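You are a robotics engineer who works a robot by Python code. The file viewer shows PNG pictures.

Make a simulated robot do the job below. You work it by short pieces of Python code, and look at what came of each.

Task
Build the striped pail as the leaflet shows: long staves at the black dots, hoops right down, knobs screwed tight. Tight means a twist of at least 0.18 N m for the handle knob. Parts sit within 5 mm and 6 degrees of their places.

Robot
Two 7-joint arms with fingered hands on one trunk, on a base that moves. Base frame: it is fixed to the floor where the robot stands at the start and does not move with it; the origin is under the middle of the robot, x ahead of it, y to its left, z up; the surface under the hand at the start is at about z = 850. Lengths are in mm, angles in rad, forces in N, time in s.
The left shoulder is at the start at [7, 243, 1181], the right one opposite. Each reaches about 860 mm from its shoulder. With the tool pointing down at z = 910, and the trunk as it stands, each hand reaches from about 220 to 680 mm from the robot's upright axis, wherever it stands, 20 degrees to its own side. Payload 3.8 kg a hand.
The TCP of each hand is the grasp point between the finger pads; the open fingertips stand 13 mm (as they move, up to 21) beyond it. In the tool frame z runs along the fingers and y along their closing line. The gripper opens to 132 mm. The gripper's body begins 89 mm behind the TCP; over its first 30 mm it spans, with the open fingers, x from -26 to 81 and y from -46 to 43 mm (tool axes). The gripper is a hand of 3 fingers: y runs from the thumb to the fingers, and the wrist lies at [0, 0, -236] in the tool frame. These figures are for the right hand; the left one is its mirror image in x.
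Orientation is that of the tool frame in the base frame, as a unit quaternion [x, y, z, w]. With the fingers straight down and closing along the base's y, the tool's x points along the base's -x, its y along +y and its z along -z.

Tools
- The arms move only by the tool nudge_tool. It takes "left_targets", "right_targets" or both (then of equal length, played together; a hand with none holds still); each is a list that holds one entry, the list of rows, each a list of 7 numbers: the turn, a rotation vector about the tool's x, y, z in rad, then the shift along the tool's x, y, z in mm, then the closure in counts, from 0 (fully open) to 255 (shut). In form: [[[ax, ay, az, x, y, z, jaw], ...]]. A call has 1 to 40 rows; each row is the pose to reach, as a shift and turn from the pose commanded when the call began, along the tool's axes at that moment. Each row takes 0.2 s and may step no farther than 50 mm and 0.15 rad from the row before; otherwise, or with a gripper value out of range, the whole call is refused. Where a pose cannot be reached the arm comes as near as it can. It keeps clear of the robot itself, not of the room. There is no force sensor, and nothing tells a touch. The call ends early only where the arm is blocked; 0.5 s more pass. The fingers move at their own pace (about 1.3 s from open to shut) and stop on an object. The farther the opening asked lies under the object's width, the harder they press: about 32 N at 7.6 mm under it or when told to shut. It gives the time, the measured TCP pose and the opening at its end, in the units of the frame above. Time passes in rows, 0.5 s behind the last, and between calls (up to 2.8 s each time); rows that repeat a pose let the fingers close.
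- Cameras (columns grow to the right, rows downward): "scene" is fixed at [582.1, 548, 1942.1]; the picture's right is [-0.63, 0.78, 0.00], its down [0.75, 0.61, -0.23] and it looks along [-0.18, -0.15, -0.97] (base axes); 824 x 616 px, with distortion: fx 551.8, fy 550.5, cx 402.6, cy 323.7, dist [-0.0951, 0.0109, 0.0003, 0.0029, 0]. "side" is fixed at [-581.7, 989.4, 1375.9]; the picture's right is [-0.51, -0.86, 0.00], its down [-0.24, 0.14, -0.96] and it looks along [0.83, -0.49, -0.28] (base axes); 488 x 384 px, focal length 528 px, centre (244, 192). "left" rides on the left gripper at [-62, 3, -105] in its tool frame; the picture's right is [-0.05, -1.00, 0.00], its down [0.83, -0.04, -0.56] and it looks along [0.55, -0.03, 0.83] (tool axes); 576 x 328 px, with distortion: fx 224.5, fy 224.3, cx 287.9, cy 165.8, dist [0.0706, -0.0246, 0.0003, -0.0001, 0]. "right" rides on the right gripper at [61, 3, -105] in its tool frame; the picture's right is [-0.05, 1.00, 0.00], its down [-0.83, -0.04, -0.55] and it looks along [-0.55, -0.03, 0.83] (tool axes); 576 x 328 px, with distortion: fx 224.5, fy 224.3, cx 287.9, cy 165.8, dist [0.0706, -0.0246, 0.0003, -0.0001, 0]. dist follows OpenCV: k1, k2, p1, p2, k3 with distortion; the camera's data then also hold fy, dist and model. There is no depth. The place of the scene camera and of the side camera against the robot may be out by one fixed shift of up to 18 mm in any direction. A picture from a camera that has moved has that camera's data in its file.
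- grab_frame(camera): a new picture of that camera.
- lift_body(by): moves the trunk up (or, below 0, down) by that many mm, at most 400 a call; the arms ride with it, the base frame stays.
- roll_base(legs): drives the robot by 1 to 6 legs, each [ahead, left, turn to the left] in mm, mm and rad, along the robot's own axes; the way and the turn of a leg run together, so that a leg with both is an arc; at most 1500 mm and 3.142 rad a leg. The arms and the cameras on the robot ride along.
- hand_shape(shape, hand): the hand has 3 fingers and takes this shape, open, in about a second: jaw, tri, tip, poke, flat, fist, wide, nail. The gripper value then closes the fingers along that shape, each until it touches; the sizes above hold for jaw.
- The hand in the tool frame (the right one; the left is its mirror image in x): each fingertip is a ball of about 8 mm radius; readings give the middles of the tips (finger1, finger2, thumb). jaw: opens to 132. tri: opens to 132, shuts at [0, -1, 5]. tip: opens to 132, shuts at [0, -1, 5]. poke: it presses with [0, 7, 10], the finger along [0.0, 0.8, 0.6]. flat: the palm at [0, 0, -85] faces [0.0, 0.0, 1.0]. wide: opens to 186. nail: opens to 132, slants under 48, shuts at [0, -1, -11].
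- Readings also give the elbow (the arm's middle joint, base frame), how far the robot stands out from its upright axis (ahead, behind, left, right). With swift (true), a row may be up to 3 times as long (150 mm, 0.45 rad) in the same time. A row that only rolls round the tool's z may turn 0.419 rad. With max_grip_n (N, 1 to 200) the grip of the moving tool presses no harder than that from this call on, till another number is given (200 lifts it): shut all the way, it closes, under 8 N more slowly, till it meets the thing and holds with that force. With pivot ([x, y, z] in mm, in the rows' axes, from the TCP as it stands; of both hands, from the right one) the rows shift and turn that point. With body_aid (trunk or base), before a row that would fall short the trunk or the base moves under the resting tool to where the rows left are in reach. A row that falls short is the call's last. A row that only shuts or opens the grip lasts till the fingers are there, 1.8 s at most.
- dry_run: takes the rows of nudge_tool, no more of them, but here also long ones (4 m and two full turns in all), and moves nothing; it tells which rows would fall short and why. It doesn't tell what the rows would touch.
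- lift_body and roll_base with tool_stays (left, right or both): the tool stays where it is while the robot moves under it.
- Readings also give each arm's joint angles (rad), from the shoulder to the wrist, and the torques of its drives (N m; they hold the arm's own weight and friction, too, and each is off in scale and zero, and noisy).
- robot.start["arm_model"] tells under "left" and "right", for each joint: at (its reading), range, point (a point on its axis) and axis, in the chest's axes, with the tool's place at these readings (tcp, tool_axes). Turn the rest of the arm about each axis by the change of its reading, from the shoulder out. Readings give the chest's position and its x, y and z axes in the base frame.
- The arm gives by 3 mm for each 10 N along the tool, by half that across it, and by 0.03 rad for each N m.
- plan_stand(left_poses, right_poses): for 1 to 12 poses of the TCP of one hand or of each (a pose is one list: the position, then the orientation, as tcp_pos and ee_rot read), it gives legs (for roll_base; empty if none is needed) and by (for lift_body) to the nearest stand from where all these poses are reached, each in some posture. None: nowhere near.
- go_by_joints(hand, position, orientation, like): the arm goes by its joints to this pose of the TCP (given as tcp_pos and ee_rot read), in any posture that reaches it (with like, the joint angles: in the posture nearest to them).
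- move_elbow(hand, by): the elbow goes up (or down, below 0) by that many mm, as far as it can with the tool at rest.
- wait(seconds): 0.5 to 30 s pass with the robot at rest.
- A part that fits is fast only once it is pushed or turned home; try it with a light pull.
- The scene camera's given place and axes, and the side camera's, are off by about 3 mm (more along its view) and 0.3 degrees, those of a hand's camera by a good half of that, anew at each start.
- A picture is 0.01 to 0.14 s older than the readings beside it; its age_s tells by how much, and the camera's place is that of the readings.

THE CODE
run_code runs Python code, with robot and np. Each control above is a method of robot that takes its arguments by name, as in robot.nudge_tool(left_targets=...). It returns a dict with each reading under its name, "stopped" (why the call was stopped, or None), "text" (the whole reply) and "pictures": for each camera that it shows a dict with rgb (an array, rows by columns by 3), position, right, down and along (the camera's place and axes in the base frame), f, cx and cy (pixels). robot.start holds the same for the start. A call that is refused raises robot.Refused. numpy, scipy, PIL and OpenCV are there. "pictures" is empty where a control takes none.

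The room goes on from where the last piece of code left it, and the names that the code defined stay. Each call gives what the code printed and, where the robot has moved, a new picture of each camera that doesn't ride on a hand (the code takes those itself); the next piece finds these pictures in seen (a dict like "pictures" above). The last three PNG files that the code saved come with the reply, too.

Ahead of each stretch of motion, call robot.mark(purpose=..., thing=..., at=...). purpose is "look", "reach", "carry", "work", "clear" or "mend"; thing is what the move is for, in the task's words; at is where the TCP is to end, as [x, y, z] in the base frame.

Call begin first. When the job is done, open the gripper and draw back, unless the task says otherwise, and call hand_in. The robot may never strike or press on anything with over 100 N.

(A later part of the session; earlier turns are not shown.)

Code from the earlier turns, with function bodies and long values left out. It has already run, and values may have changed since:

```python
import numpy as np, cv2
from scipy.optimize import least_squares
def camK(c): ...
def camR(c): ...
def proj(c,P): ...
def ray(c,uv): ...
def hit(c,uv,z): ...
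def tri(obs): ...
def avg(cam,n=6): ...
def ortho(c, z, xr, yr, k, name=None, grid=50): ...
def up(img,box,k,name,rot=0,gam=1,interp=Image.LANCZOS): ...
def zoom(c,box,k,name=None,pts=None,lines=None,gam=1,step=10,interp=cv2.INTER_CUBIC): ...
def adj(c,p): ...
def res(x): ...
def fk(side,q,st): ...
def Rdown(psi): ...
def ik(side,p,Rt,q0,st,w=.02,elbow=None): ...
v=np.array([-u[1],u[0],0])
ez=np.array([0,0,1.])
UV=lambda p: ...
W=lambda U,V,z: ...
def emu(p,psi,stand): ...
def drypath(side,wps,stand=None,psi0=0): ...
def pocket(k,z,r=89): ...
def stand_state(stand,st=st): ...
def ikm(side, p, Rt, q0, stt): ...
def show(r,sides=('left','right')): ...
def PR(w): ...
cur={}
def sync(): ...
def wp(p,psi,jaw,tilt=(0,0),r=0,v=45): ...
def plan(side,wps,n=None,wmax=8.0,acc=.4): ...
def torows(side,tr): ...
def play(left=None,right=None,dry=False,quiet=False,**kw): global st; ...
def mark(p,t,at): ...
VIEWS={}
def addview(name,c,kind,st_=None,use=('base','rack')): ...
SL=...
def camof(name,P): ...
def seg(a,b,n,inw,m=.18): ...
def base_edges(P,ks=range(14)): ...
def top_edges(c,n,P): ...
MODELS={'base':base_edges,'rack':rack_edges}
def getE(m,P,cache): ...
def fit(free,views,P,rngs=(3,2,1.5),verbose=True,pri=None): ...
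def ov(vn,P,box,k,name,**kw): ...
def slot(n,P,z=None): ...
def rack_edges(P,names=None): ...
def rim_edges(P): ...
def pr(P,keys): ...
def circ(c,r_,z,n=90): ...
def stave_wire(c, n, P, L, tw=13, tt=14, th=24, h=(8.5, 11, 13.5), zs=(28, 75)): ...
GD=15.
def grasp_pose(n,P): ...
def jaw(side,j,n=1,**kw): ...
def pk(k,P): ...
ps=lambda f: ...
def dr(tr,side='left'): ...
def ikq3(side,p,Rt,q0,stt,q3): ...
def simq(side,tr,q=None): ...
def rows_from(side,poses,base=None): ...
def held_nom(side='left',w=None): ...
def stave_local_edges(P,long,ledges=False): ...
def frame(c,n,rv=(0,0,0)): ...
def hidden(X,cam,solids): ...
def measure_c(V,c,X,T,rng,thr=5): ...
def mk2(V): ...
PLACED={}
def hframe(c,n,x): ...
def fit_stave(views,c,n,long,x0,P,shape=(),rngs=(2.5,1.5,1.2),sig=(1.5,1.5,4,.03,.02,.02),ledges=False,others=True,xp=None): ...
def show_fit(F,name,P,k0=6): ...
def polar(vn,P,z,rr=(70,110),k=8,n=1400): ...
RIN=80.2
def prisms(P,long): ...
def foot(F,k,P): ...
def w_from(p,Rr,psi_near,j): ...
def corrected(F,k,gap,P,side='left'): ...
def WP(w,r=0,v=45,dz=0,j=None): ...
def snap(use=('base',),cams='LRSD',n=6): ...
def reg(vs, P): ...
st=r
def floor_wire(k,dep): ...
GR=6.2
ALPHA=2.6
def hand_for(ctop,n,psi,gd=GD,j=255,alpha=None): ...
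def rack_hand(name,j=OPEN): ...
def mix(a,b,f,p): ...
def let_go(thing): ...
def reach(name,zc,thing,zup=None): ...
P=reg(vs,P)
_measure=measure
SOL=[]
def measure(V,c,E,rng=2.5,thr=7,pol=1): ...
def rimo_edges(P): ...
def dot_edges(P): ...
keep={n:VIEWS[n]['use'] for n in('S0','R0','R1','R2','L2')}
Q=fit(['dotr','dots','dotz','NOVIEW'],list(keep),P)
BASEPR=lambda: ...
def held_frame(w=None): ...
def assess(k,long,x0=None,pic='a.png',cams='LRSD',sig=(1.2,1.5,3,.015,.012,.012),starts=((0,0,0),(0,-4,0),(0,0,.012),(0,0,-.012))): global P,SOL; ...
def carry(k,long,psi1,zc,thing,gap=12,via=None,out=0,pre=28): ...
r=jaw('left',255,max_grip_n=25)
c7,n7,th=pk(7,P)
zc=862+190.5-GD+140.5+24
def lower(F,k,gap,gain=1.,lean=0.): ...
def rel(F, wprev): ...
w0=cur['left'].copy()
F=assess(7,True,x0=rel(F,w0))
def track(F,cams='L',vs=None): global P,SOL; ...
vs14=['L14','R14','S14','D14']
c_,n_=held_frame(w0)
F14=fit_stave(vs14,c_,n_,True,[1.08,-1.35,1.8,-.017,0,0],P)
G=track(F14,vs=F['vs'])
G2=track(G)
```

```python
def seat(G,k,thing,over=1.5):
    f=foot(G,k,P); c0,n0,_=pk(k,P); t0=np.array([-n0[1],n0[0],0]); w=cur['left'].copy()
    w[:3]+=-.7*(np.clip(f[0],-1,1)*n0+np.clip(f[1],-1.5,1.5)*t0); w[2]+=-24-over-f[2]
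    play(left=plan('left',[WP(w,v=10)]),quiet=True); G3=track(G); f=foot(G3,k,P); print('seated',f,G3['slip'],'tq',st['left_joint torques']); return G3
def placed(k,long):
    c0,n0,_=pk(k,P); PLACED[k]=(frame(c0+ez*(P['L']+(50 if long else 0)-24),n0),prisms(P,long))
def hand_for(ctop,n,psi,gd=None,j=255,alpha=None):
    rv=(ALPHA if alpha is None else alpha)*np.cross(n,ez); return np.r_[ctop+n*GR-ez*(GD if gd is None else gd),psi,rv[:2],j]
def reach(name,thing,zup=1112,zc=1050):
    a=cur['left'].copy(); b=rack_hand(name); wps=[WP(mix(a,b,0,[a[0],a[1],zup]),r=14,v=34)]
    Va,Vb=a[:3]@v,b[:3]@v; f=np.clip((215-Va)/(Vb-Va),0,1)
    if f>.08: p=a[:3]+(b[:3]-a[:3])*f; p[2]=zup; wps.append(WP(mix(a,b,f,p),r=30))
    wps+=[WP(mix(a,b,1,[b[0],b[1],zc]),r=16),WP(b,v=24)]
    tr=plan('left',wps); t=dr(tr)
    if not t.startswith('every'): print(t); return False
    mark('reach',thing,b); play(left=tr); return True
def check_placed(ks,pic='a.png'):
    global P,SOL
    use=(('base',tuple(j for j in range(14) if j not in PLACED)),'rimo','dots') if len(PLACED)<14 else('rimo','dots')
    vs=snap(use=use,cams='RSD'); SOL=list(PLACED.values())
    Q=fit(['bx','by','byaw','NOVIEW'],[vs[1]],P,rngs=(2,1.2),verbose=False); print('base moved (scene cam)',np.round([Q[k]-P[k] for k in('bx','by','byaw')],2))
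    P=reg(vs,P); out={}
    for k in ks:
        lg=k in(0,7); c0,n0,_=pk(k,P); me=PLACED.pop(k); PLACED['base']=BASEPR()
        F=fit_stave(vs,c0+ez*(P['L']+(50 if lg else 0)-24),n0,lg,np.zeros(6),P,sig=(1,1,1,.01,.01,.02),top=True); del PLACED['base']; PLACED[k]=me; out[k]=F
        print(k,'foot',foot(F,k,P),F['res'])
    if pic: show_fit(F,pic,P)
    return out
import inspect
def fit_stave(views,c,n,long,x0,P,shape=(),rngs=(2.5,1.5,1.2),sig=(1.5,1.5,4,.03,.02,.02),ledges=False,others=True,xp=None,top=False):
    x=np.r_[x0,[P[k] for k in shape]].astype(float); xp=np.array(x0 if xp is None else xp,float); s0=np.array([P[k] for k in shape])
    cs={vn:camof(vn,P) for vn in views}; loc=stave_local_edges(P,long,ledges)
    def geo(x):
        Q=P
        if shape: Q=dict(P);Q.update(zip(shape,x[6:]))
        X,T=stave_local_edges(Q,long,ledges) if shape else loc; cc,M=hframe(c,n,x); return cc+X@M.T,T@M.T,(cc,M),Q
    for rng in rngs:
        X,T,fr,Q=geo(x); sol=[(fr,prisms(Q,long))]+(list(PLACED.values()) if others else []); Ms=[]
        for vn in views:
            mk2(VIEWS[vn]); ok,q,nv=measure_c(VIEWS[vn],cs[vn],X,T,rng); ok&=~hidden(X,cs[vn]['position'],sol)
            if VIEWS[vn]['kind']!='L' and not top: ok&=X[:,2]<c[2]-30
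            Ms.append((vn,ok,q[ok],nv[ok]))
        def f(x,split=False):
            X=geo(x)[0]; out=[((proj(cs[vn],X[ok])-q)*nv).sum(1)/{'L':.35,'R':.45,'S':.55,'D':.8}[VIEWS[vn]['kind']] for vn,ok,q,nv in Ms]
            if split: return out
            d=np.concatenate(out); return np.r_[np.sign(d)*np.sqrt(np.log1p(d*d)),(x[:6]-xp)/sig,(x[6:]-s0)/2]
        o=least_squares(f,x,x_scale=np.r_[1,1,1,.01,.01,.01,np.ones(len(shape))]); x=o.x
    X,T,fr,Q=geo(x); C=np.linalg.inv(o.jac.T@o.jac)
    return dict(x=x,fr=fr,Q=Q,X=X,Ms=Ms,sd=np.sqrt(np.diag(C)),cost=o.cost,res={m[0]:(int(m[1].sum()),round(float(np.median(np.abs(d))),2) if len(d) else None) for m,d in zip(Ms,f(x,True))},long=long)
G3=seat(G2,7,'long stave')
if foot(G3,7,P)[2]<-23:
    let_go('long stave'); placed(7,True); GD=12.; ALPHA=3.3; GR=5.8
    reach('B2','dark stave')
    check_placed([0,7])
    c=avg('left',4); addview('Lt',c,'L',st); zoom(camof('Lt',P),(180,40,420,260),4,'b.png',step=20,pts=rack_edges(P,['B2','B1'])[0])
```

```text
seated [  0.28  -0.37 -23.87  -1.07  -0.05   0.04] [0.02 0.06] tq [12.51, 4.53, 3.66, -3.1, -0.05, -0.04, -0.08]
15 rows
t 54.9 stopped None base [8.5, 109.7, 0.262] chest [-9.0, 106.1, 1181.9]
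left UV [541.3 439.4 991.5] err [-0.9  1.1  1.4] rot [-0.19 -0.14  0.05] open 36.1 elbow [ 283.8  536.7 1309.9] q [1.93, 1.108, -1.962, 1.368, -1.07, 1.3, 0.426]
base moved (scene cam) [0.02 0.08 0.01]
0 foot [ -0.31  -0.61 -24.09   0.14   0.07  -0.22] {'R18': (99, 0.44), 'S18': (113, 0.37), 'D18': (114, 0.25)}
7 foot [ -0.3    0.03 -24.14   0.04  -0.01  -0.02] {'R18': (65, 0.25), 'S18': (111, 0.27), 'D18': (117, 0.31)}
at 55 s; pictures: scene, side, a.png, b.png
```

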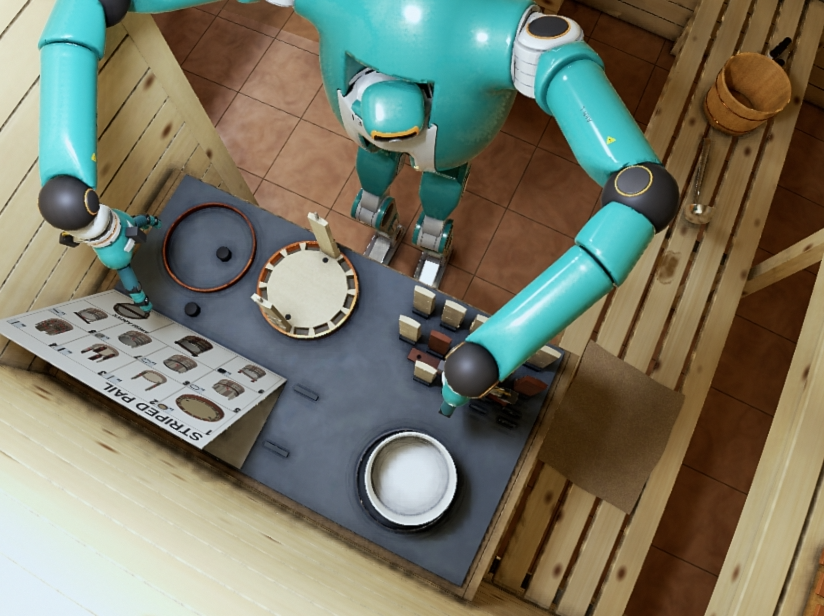

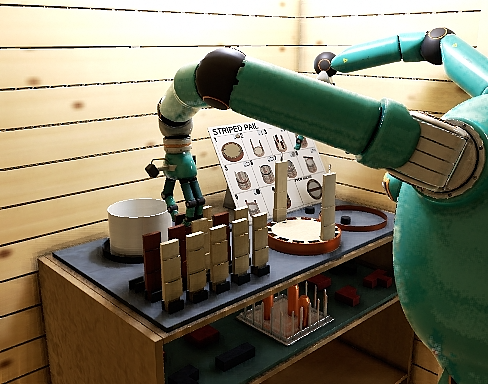

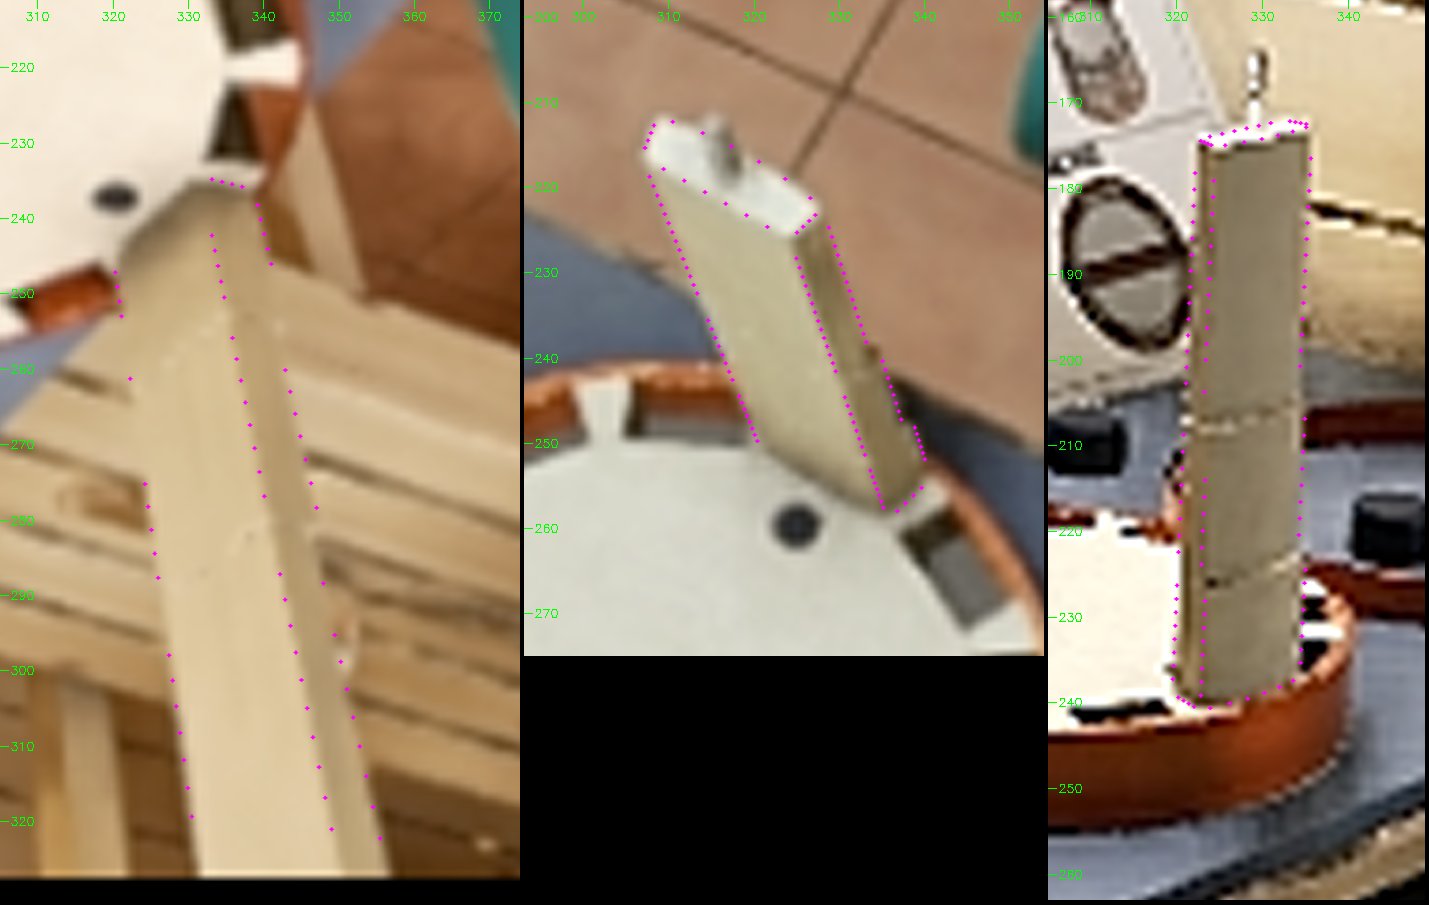

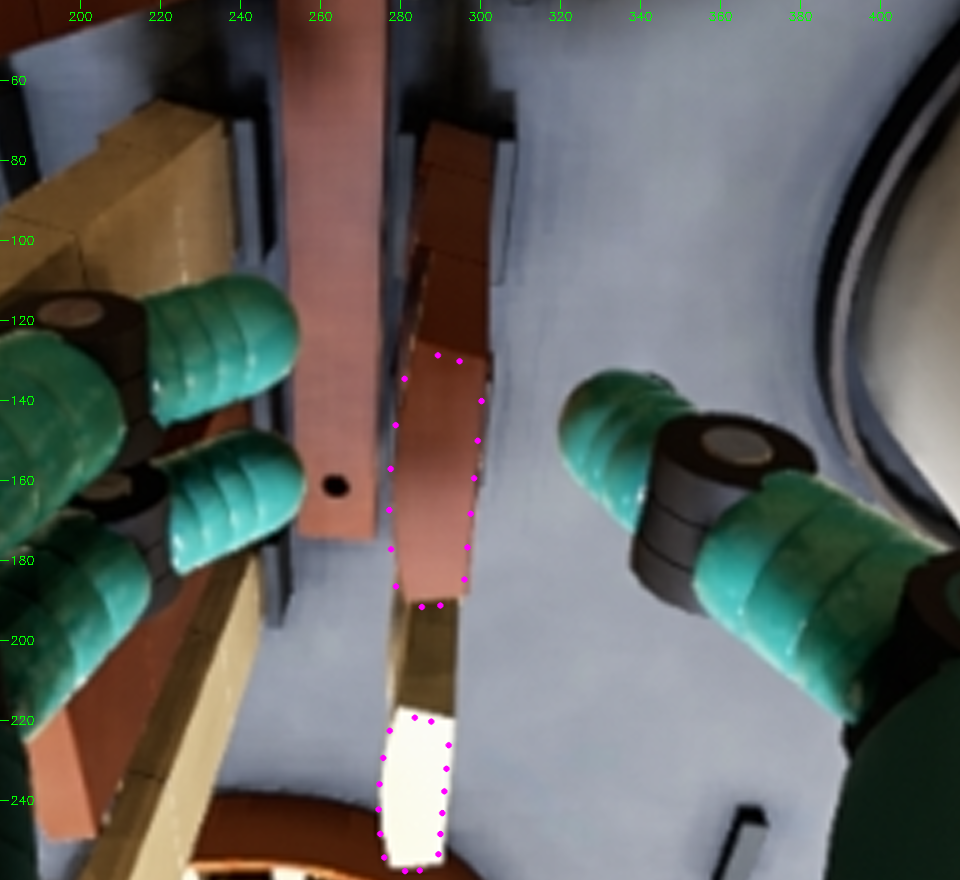

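```python
RACK=[n for n in SL if n not in('LA','LB')]
def sdist(X,fr,prs):
    c,M=fr; A=(X-c)@M; best=np.full(len(X),1e9)
    for po,d0,d1 in prs:
        e=np.roll(po,-1,0)-po; nn=np.c_[e[:,1],-e[:,0]]; nn/=np.linalg.norm(nn,axis=1,keepdims=True)
        if ((po.mean(0)-po[0])@nn[0])>0: nn=-nn
        dxy=(A[:,:2]@nn.T-(nn*po).sum(1)).max(1); dz=np.maximum(d0-A[:,2],A[:,2]-d1)
        best=np.minimum(best,np.where((dxy>0)&(dz>0),np.hypot(dxy,dz),np.maximum(dxy,dz)))
    return best
STUD=[(circ((5.3,0),3.2,0,9)[:-1,:2],-25.5,0)]
def obstacles(skip=()):
    a=np.radians(P['ryaw']); nr=-np.array([np.cos(a),np.sin(a),0]); o={}
    for n in RACK:
        if n not in skip: o[n]=(frame(slot(n,P),nr),prisms(P,False))
    for k,(fr,pr_) in PLACED.items():
        if k not in skip: o[k]=(fr,pr_+(STUD if k in(0,7) else []))
    return o
def hand_pts(j,side='left'):
    gap=132*(1-j/255); yt=max(gap/2+8,10); pts=[];rad=[]
    for x,s in((12,1),(-12,1),(0,-1)):
        ch=np.array([[x,s*yt,5],[x,s*(yt+17-gap*.13),-10],[x,s*(38+gap*.17),-42],[x,s*28,-85]])
        for a,b,r_ in zip(ch[:-1],ch[1:],(8.5,10.5,12)):
            for t in np.linspace(0,1,5): pts.append(a+(b-a)*t); rad.append(r_)
    m=-1 if side=='left' else 1
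    for x in np.linspace(-16,16,4):
        for y in np.linspace(-36,36,7): pts.append([x,y,-97]); rad.append(10)
    for x in(58,72):
        for y in(-6,12): pts.append([m*x,y,-99]); rad.append(10)
    return np.array(pts,float),np.array(rad)
def clearance(tr,held=False,skip=(),start=None):
    O=obstacles(skip); T=np.r_[[cur['left']],tr]; D=np.concatenate([np.linspace(a,b,4)[1:] for a,b in zip(T[:-1],T[1:])]); out={}
    if held:
        X,_=stave_local_edges(P,False,True); cc,M=frame(*held_frame()); Xh=PR(cur['left']).inv().apply(cc+X@M.T-cur['left'][:3])
    for i,w in enumerate(D):
        hp,hr=hand_pts(w[6]); H=w[:3]+PR(w).apply(hp)
        for n,(fr,pr_) in O.items():
            if np.linalg.norm(fr[0][:2]-w[:2])>130: continue
            d=(sdist(H,fr,pr_)-hr).min()
            if d<out.get(('hand',n),(99,))[0]: out[('hand',n)]=(round(d,1),i//3)
            if held:
                d=sdist(w[:3]+PR(w).apply(Xh),fr,pr_).min()
                if d<out.get(('held',n),(99,))[0]: out[('held',n)]=(round(d,1),i//3)
    return {k:(float(x[0]),x[1]) for k,x in out.items() if x[0]<14}
def carry_tr(k,psi1,via,zc,gap=12,off=(0,0),pre=26,fr=None):
    a=cur['left'].copy(); c0,n0,_=pk(k,P); t0=np.array([-n0[1],n0[0],0])
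    b=hand_for(c0+ez*(P['L']+gap),n0,psi1)
    pts=[a[:3]+ez*45,np.r_[a[:2],zc]]+list(via)
    wps=[WP(mix(a,b,0,a[:3]+ez*24),v=17),WP(mix(a,b,0,pts[0]),v=34,r=6)]
    L_=np.cumsum([0]+[np.linalg.norm(q-p) for p,q in zip(pts[:-1],pts[1:])]); f=np.minimum(L_/L_[fr if fr else -1],1)
    for p,l in zip(pts[1:],f[1:]): wps.append(WP(mix(a,b,l,p),r=20))
    if off[0] or off[1]: wps.append(WP(mix(a,b,1,b[:3]+ez*(pre+22)+n0*off[0]+t0*off[1]),r=8,v=30))
    wps+=[WP(mix(a,b,1,b[:3]+ez*pre),r=6,v=26),WP(b,v=18)]
    return plan('left',wps)
def above(k,z,r_=0,t_=0):
    c0,n0,_=pk(k,P); p=c0+n0*(GR+r_)+np.array([-n0[1],n0[0],0])*t_; p[2]=z; return p
def go_carry(name,k,tr,thing,minc=3):
    c=clearance(tr,True); t=dr(tr); print(len(tr),c)
    if not t.startswith('every') or any(x[0]<minc and x[1]<len(tr)-7 for x in c.values()): print('NOT DONE',t); return None
    mark('carry',thing,tr[-1][:3]-ez*36); play(left=tr); return assess(k,False)
def grip(name):
    r=jaw('left',255,max_grip_n=25,quiet=True); print('grip',r['left_opening'],r['left_fingertips']); RACK.remove(name)
def put(F,k):
    # down to the mouth, look, then a few mm in
    f=foot(F,k,P)
    if abs(f[0])>5 or abs(f[1])>5 or f[2]<5: print('odd',f); return None
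    lower(F,k,3.); G=track(F); f=foot(G,k,P); print('mouth',f,G['slip'])
    if abs(f[0])>1.6 or abs(f[1])>2.2: return G
    lower(G,k,-6,gain=.6); G2=track(G); f=foot(G2,k,P); print('in',f,G2['slip']); return G2
grip('B2')
tr=carry_tr(2,pk(2,P)[2]-90,[W(543,310,1152),above(2,1095)],1152)
F=go_carry('B2',2,tr,'dark stave')
```

```text
grip 7.8 [[-11.9, 8.6, 5.0], [11.7, 9.3, 4.3], [0.1, -11.7, 3.4]]
24 {}
24 rows
t 61.7 stopped None base [8.5, 109.7, 0.262] chest [-10.4, 106.6, 1183.3]
left UV [ 546.9  159.3 1033. ] err [ 1.   0.2 -1.2] rot [-0.02 -0.16 -0.09] open 7.7 elbow [ 349.5  382.9 1302.3] q [1.965, 0.588, -1.623, 1.285, -1.225, 1.426, -1.326]
x [ 0.323  0.274 -1.245 -0.015  0.     0.   ] {'L19': (64, 0.62), 'R19': (25, 0.52), 'S19': (29, 0.14), 'D19': (55, 0.25)} 
foot [-1.8   0.34 10.77 -0.87  0.03  0.03] view corr [np.float64(-0.8), np.float64(-0.1), np.float64(-0.3), np.float64(-0.1), np.float64(0.8), np.float64(-0.2)]
at 62 s; pictures: scene, side, a.png
```

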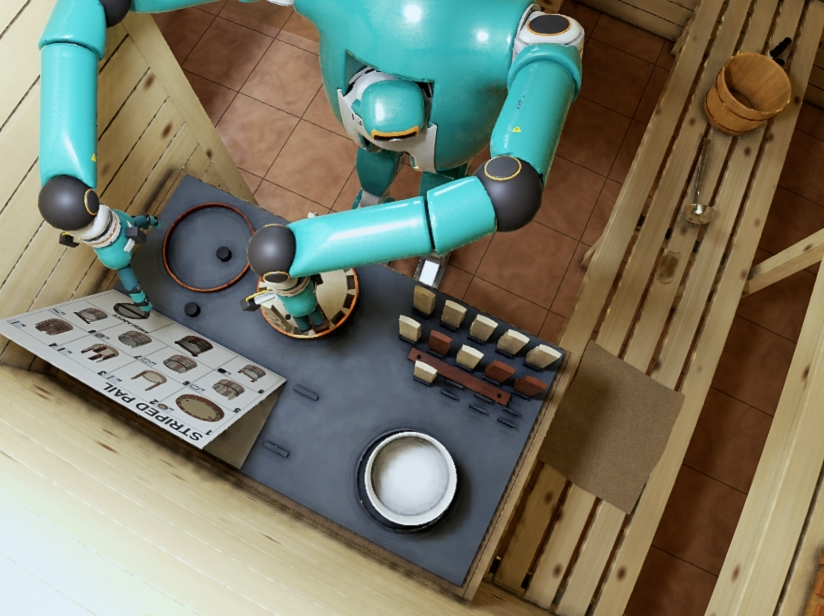

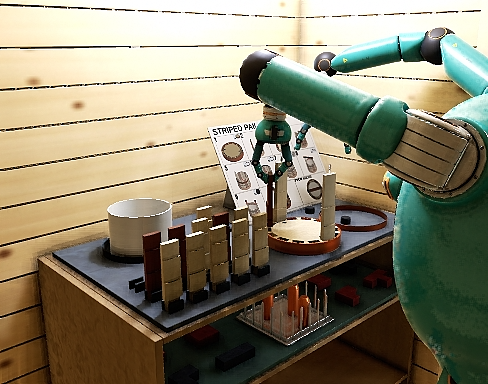

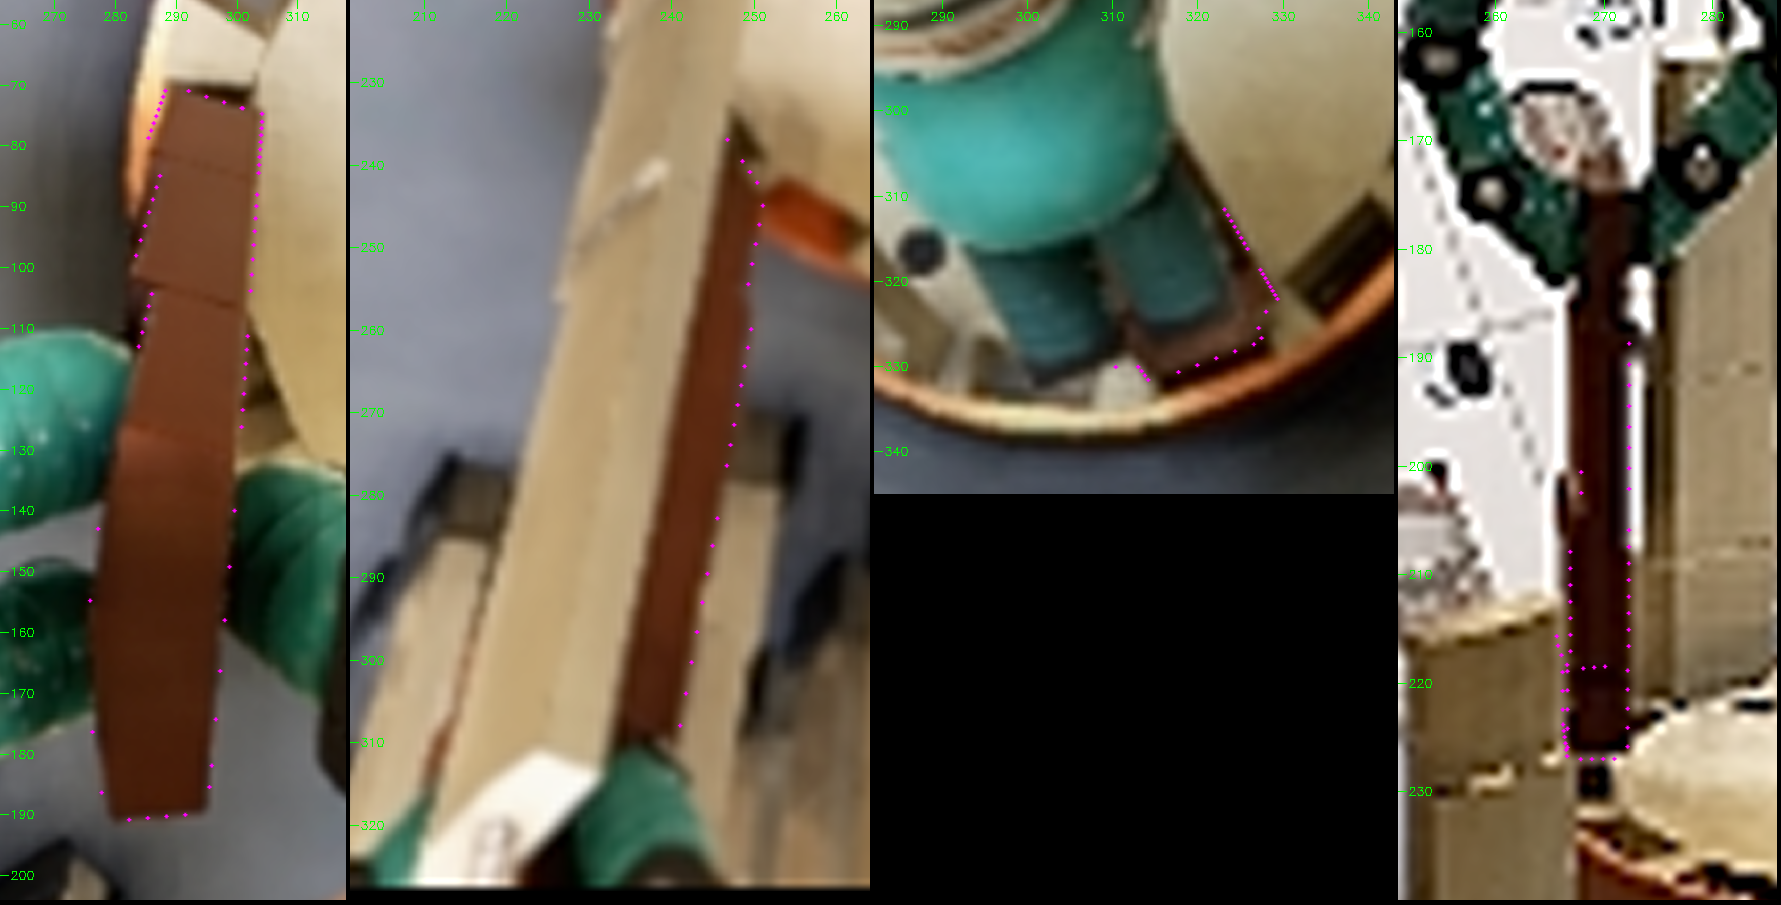

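```python
def finish(F,k,thing):
    G=put(F,k)
    if G is None: return None
    f=foot(G,k,P)
    if f[2]>-4.7 or np.abs(G['slip']).max()>.7: print('CHECK'); return G
    G=seat(G,k,thing); f=foot(G,k,P)
    if f[2]>-22.8 or np.abs(G['slip']).max()>1: print('CHECK seat'); return G
    let_go(thing); placed(k,False); return 'ok'
def rackpic(n,name='b.png'):
    c=avg('left',3); addview('Lt',c,'L',st); zoom(camof('Lt',P),(180,40,420,260),3,name,step=20,pts=rack_edges(P,[n])[0])
G=finish(F,2,'dark stave')
if G=='ok':
    reach('M5','dark stave'); check_placed([2]); rackpic('M5')
```

```text
tq [17.11, 5.7, 5.04, -2.49, -0.2, -0.16, -0.07]
mouth [-0.29 -0.49  3.22 -0.86  0.05  0.05] [-0.04  0.07]
tq [17.19, 6.38, 5.02, -2.49, -0.17, -0.19, -0.05]
in [ 1.15  0.71 -5.33 -0.89  0.06  0.07] [-0.12 -0.15]
seated [ -0.08  -0.57 -24.36  -0.85   0.02   0.1 ] [-0.08  0.01] tq [14.82, 4.91, 3.58, -2.33, -0.18, -0.1, -0.04]
25 rows
t 71.8 stopped None base [8.5, 109.7, 0.262] chest [-7.1, 106.4, 1182.1]
left UV [483.1 557.9 990.2] err [ 1.  -0.1  0.1] rot [ 0.03 -0.04 -0.28] open 36.6 elbow [ 211.5  600.3 1307.9] q [1.925, 1.412, -2.007, 1.482, -1.14, 1.309, 0.237]
base moved (scene cam) [ 0.03  0.07 -0.  ]
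2 foot [ -0.33   0.32 -24.66  -0.01   0.14  -1.71] {'R23': (33, 0.29), 'S23': (74, 0.36), 'D23': (74, 0.35)}
at 72 s; pictures: scene, side, a.png, b.png
```

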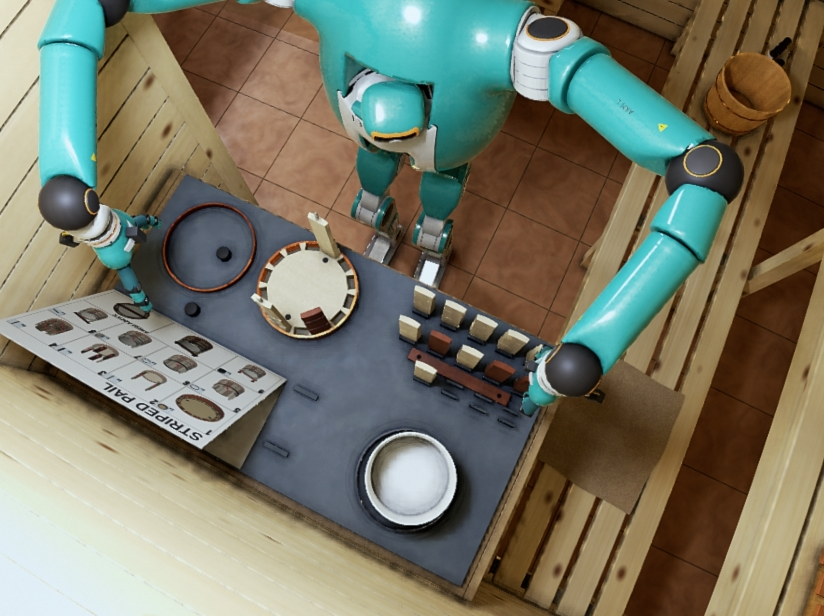

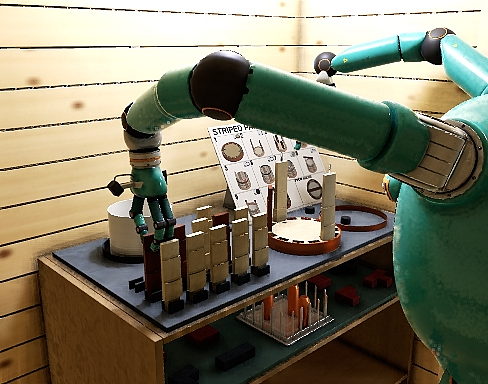

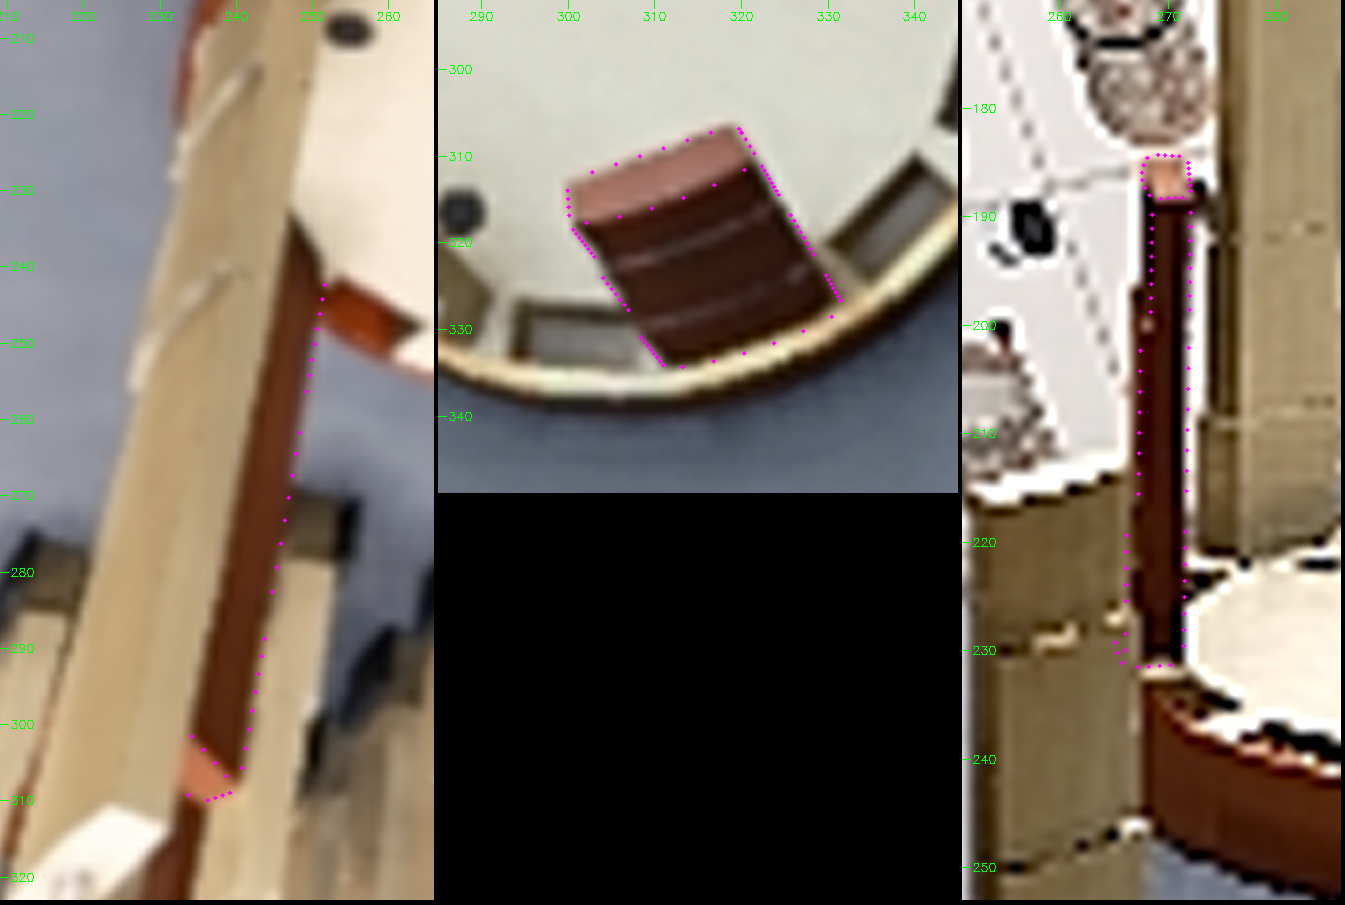

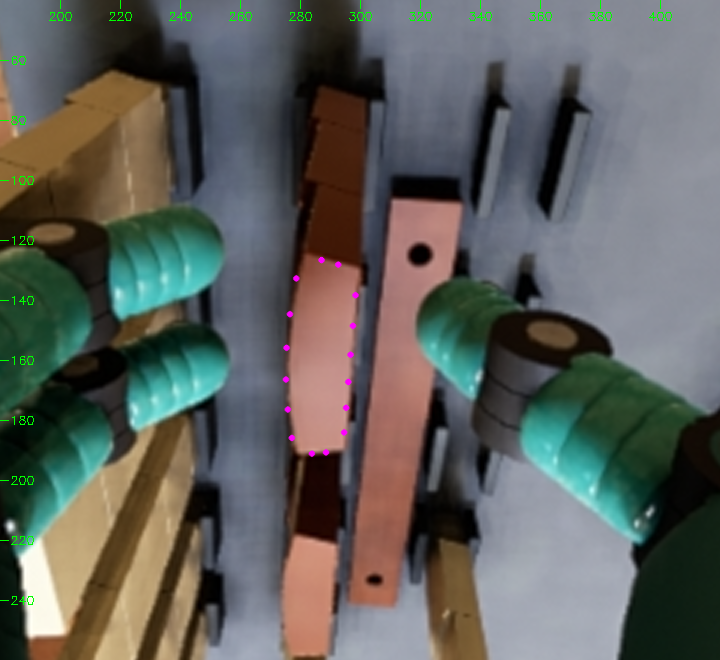

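```python
HOFF=1.6
def carry_tr(k,psi1,via,zc,gap=12,off=(0,0),pre=26,fr=None):
    a=cur['left'].copy(); c0,n0,_=pk(k,P); t0=np.array([-n0[1],n0[0],0])
    b=hand_for(c0+ez*(P['L']+gap)+n0*HOFF,n0,psi1)
    pts=[a[:3]+ez*45,np.r_[a[:2],zc]]+list(via)
    wps=[WP(mix(a,b,0,a[:3]+ez*24),v=17),WP(mix(a,b,0,pts[0]),v=34,r=6)]
    L_=np.cumsum([0]+[np.linalg.norm(q-p) for p,q in zip(pts[:-1],pts[1:])]); f=np.minimum(L_/L_[fr if fr else -1],1)
    for p,l in zip(pts[1:],f[1:]): wps.append(WP(mix(a,b,l,p),r=20))
    if off[0] or off[1]: wps.append(WP(mix(a,b,1,b[:3]+ez*(pre+22)+n0*off[0]+t0*off[1]),r=8,v=30))
    wps+=[WP(mix(a,b,1,b[:3]+ez*pre),r=6,v=26),WP(b,v=18)]
    return plan('left',wps)
grip('M5')
tr=carry_tr(5,pk(5,P)[2]-90,[W(450,265,1152),above(5,1095)],1152)
F=go_carry('M5',5,tr,'dark stave')
```

```text
grip 5.8 [[-11.2, 9.0, 4.7], [11.5, 9.5, 5.5], [-0.1, -11.4, 4.7]]
19 {}
19 rows
t 77.7 stopped None base [8.5, 109.7, 0.262] chest [-9.3, 105.8, 1183.8]
left UV [ 437.5  168.6 1034.8] err [-0.5 -0.5  0.6] rot [-0.13 -0.11  0.21] open 5.7 elbow [ 322.7  415.8 1356. ] q [2.119, 0.744, -1.756, 1.733, -1.079, 1.29, 0.237]
x [-0.005 -0.33   1.619 -0.016 -0.001 -0.002] {'L24': (65, 0.43), 'R24': (76, 0.82), 'S24': (51, 0.72), 'D24': (59, 0.37)} 
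foot [-0.6  -0.43 13.64 -0.89 -0.04 -0.11] view corr [np.float64(-0.0), np.float64(-0.3), np.float64(0.1), np.float64(-0.0), np.float64(0.1), np.float64(-0.2)]
at 78 s; pictures: scene, side, a.png
```

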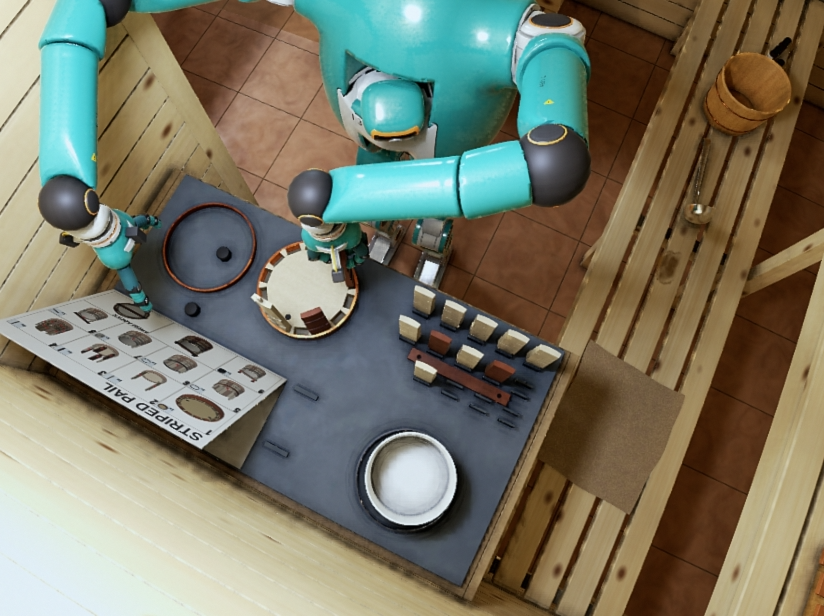

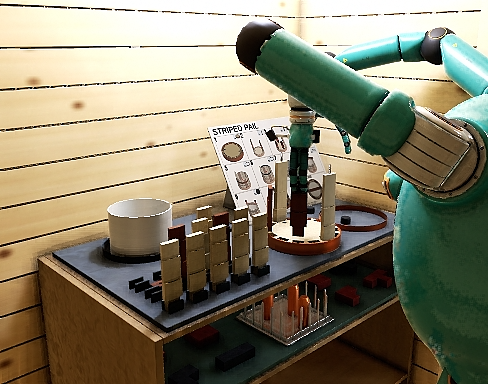

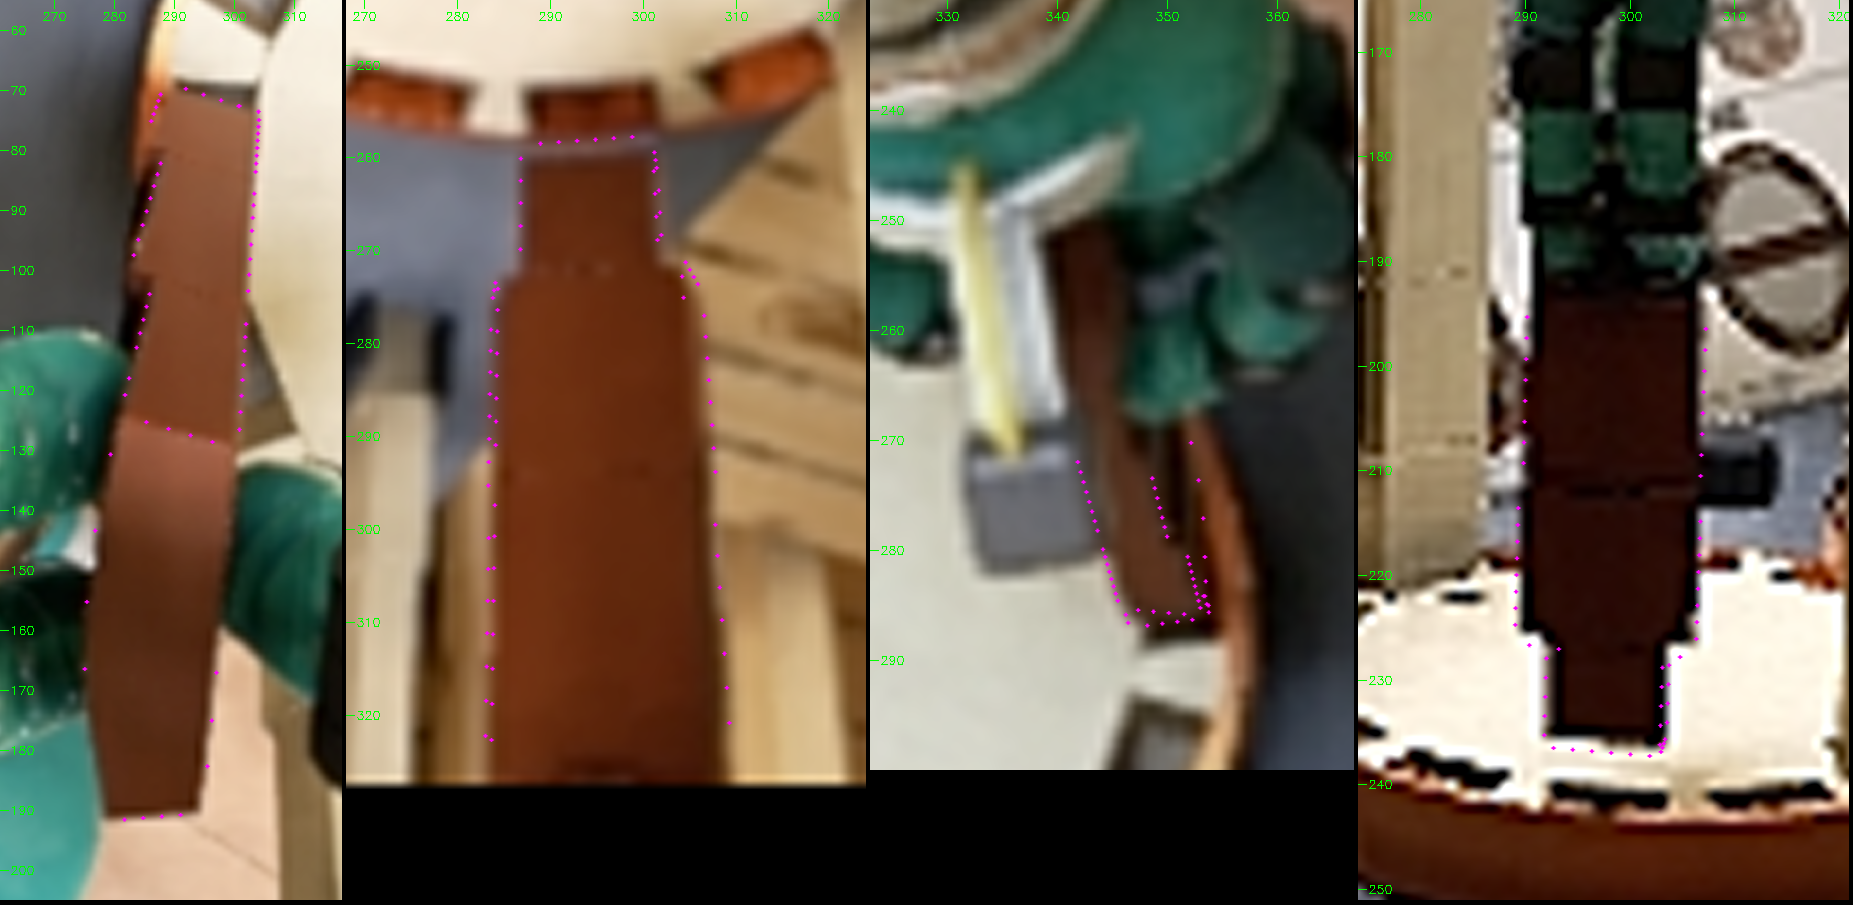

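```python
c_,n_=held_frame(); PLACED['base']=BASEPR()
for dz,L_ in((1.5,140.5),(3,140.5),(4.5,140.5),(1.5,138.5),(0,137)):
    Q=dict(P);Q['L']=L_
    F_=fit_stave(F['vs'],c_,n_,False,[0,-.3,dz,-.016,0,0],Q,rngs=(1.2,1.2,1),sig=(1.2,1.5,3,.015,.012,.012))
    sc=[round(float(np.exp(-.5*d*d).sum()),1) for d in [((proj(camof(vn,P),F_['X'][ok])-q)*nv).sum(1)/.4 for vn,ok,q,nv in F_['Ms']]]
    print(dz,L_,F_['x'],sc,sum(sc),foot(F_,5,Q))
del PLACED['base']
show_fit(F_,'a.png',P)
```

```text
1.5 140.5 [ 0.05  -0.318  1.632 -0.016 -0.001 -0.002] [53.9, 49.5, 31.3, 42.8] 177.5 [-0.67 -0.45 13.65 -0.94 -0.05 -0.11]
3 140.5 [ 0.169 -0.027  4.569 -0.016 -0.005 -0.006] [43.0, 57.5, 30.6, 43.2] 174.3 [-0.51 -0.78 16.59 -0.93 -0.31 -0.35]
4.5 140.5 [ 0.176 -0.042  4.649 -0.016 -0.005 -0.006] [42.8, 56.2, 30.2, 43.0] 172.2 [-0.53 -0.79 16.67 -0.94 -0.31 -0.33]
1.5 138.5 [ 0.024 -0.477  1.952 -0.015 -0.001 -0.006] [51.8, 54.9, 30.9, 45.1] 182.7 [-0.5  -0.64 15.97 -0.88 -0.07 -0.32]
0 137 [ 0.039 -0.204  1.424 -0.017 -0.004 -0.002] [52.8, 59.8, 32.0, 42.6] 187.2 [-0.62 -0.76 16.94 -0.95 -0.23 -0.11]
at 78 s; pictures: a.png
```

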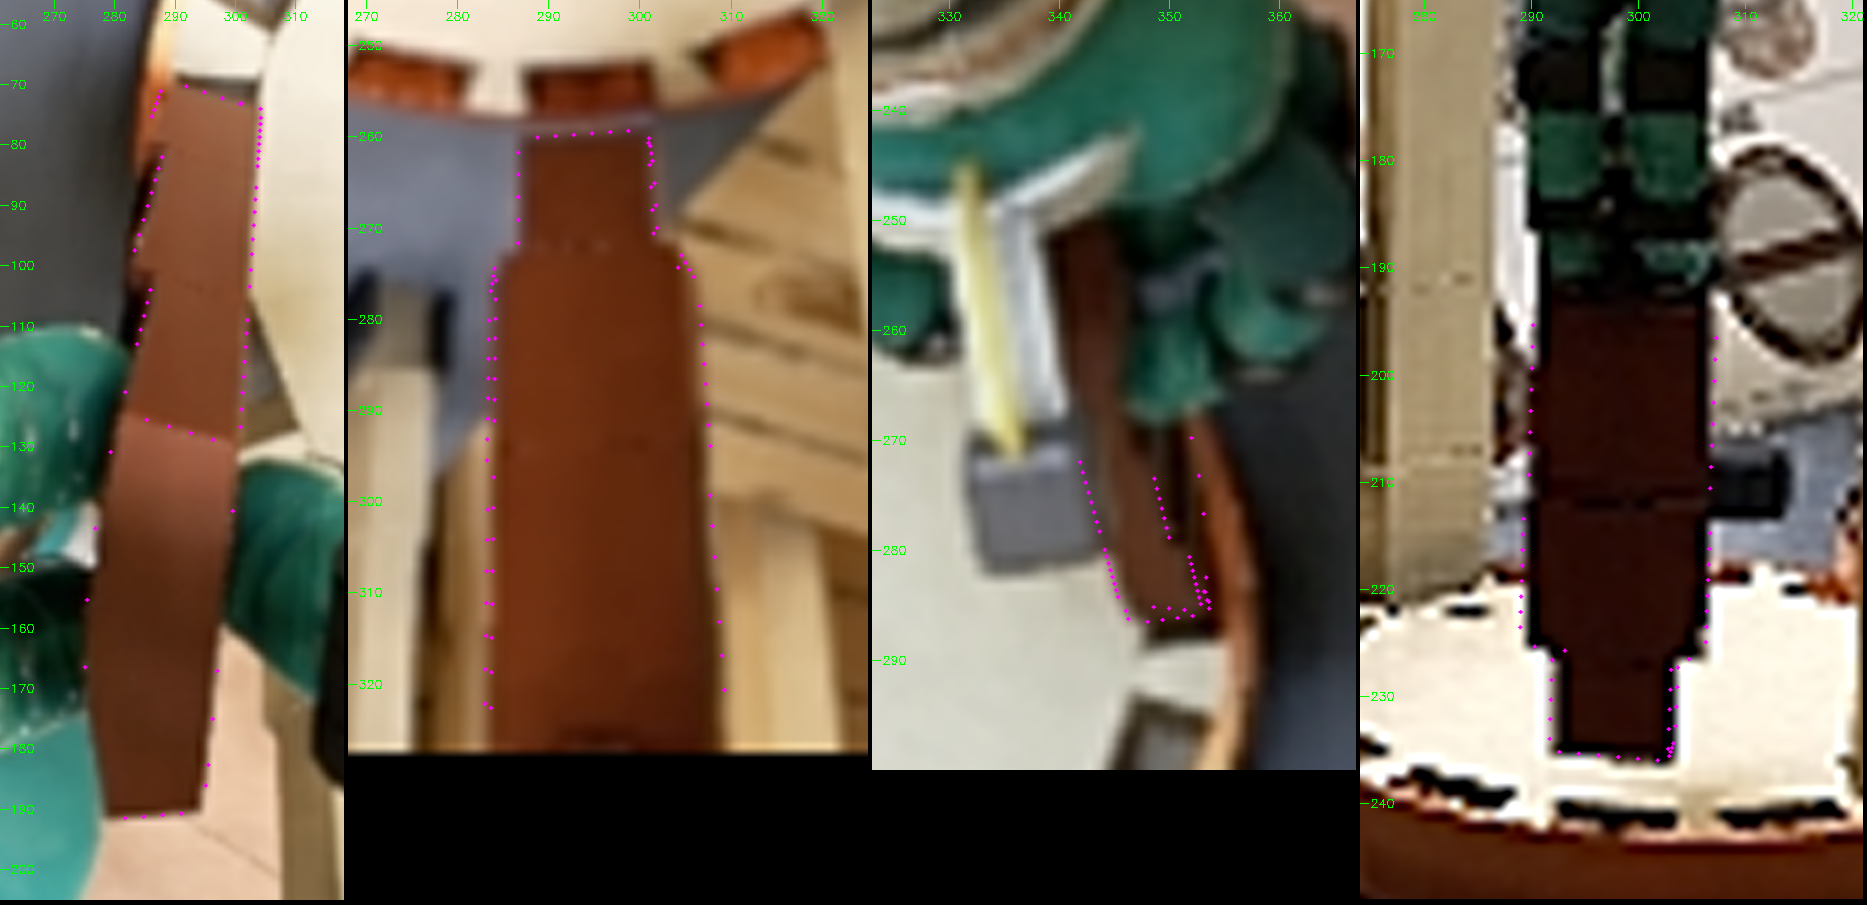

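```python
vsF=F['vs']; PLACED['base']=BASEPR()
F=fit_stave(vsF,c_,n_,False,[0,-.3,3,-.016,0,0],P,rngs=(1.2,1.2,1),sig=(1.2,1.5,.8,.015,.004,.012)); F['vs']=vsF; del PLACED['base']; print(foot(F,5,P))
G=finish(F,5,'dark stave')
if G=='ok':
    reach('M4','dark stave'); check_placed([5]); rackpic('M4')
```

```text
[-0.55 -0.62 15.71 -0.92 -0.07 -0.3 ]
tq [14.61, 4.62, 4.87, -3.01, -0.12, -0.13, -0.08]
mouth [ 0.42 -0.98  1.99 -0.88 -0.05 -0.28] [-0.04 -0.06]
tq [14.83, 4.61, 4.94, -2.43, -0.14, -0.07, -0.04]
in [ 0.82 -0.18 -6.33 -0.87 -0.05 -0.25] [0.01 0.09]
seated [ -1.2    0.41 -23.78  -1.02  -0.15  -0.28] [0.23 0.35] tq [13.32, 4.13, 3.79, -2.64, -0.14, 0.01, -0.13]
16 rows
t 86.3 stopped None base [8.5, 109.7, 0.262] chest [-11.0, 106.3, 1185.3]
left UV [482.3 498.2 989.6] err [ 0.2 -0.  -0.5] rot [-0.31  0.09 -0.34] open 34.6 elbow [ 225.8  588.  1311.8] q [1.93, 1.34, -1.986, 1.576, -1.145, 1.283, 0.396]
base moved (scene cam) [ 0.04  0.06 -0.03]
5 foot [ -0.8    0.37 -24.37  -0.25  -0.23   1.13] {'R28': (105, 0.84), 'S28': (74, 0.23), 'D28': (74, 0.25)}
at 86 s; pictures: scene, side, a.png, b.png
```

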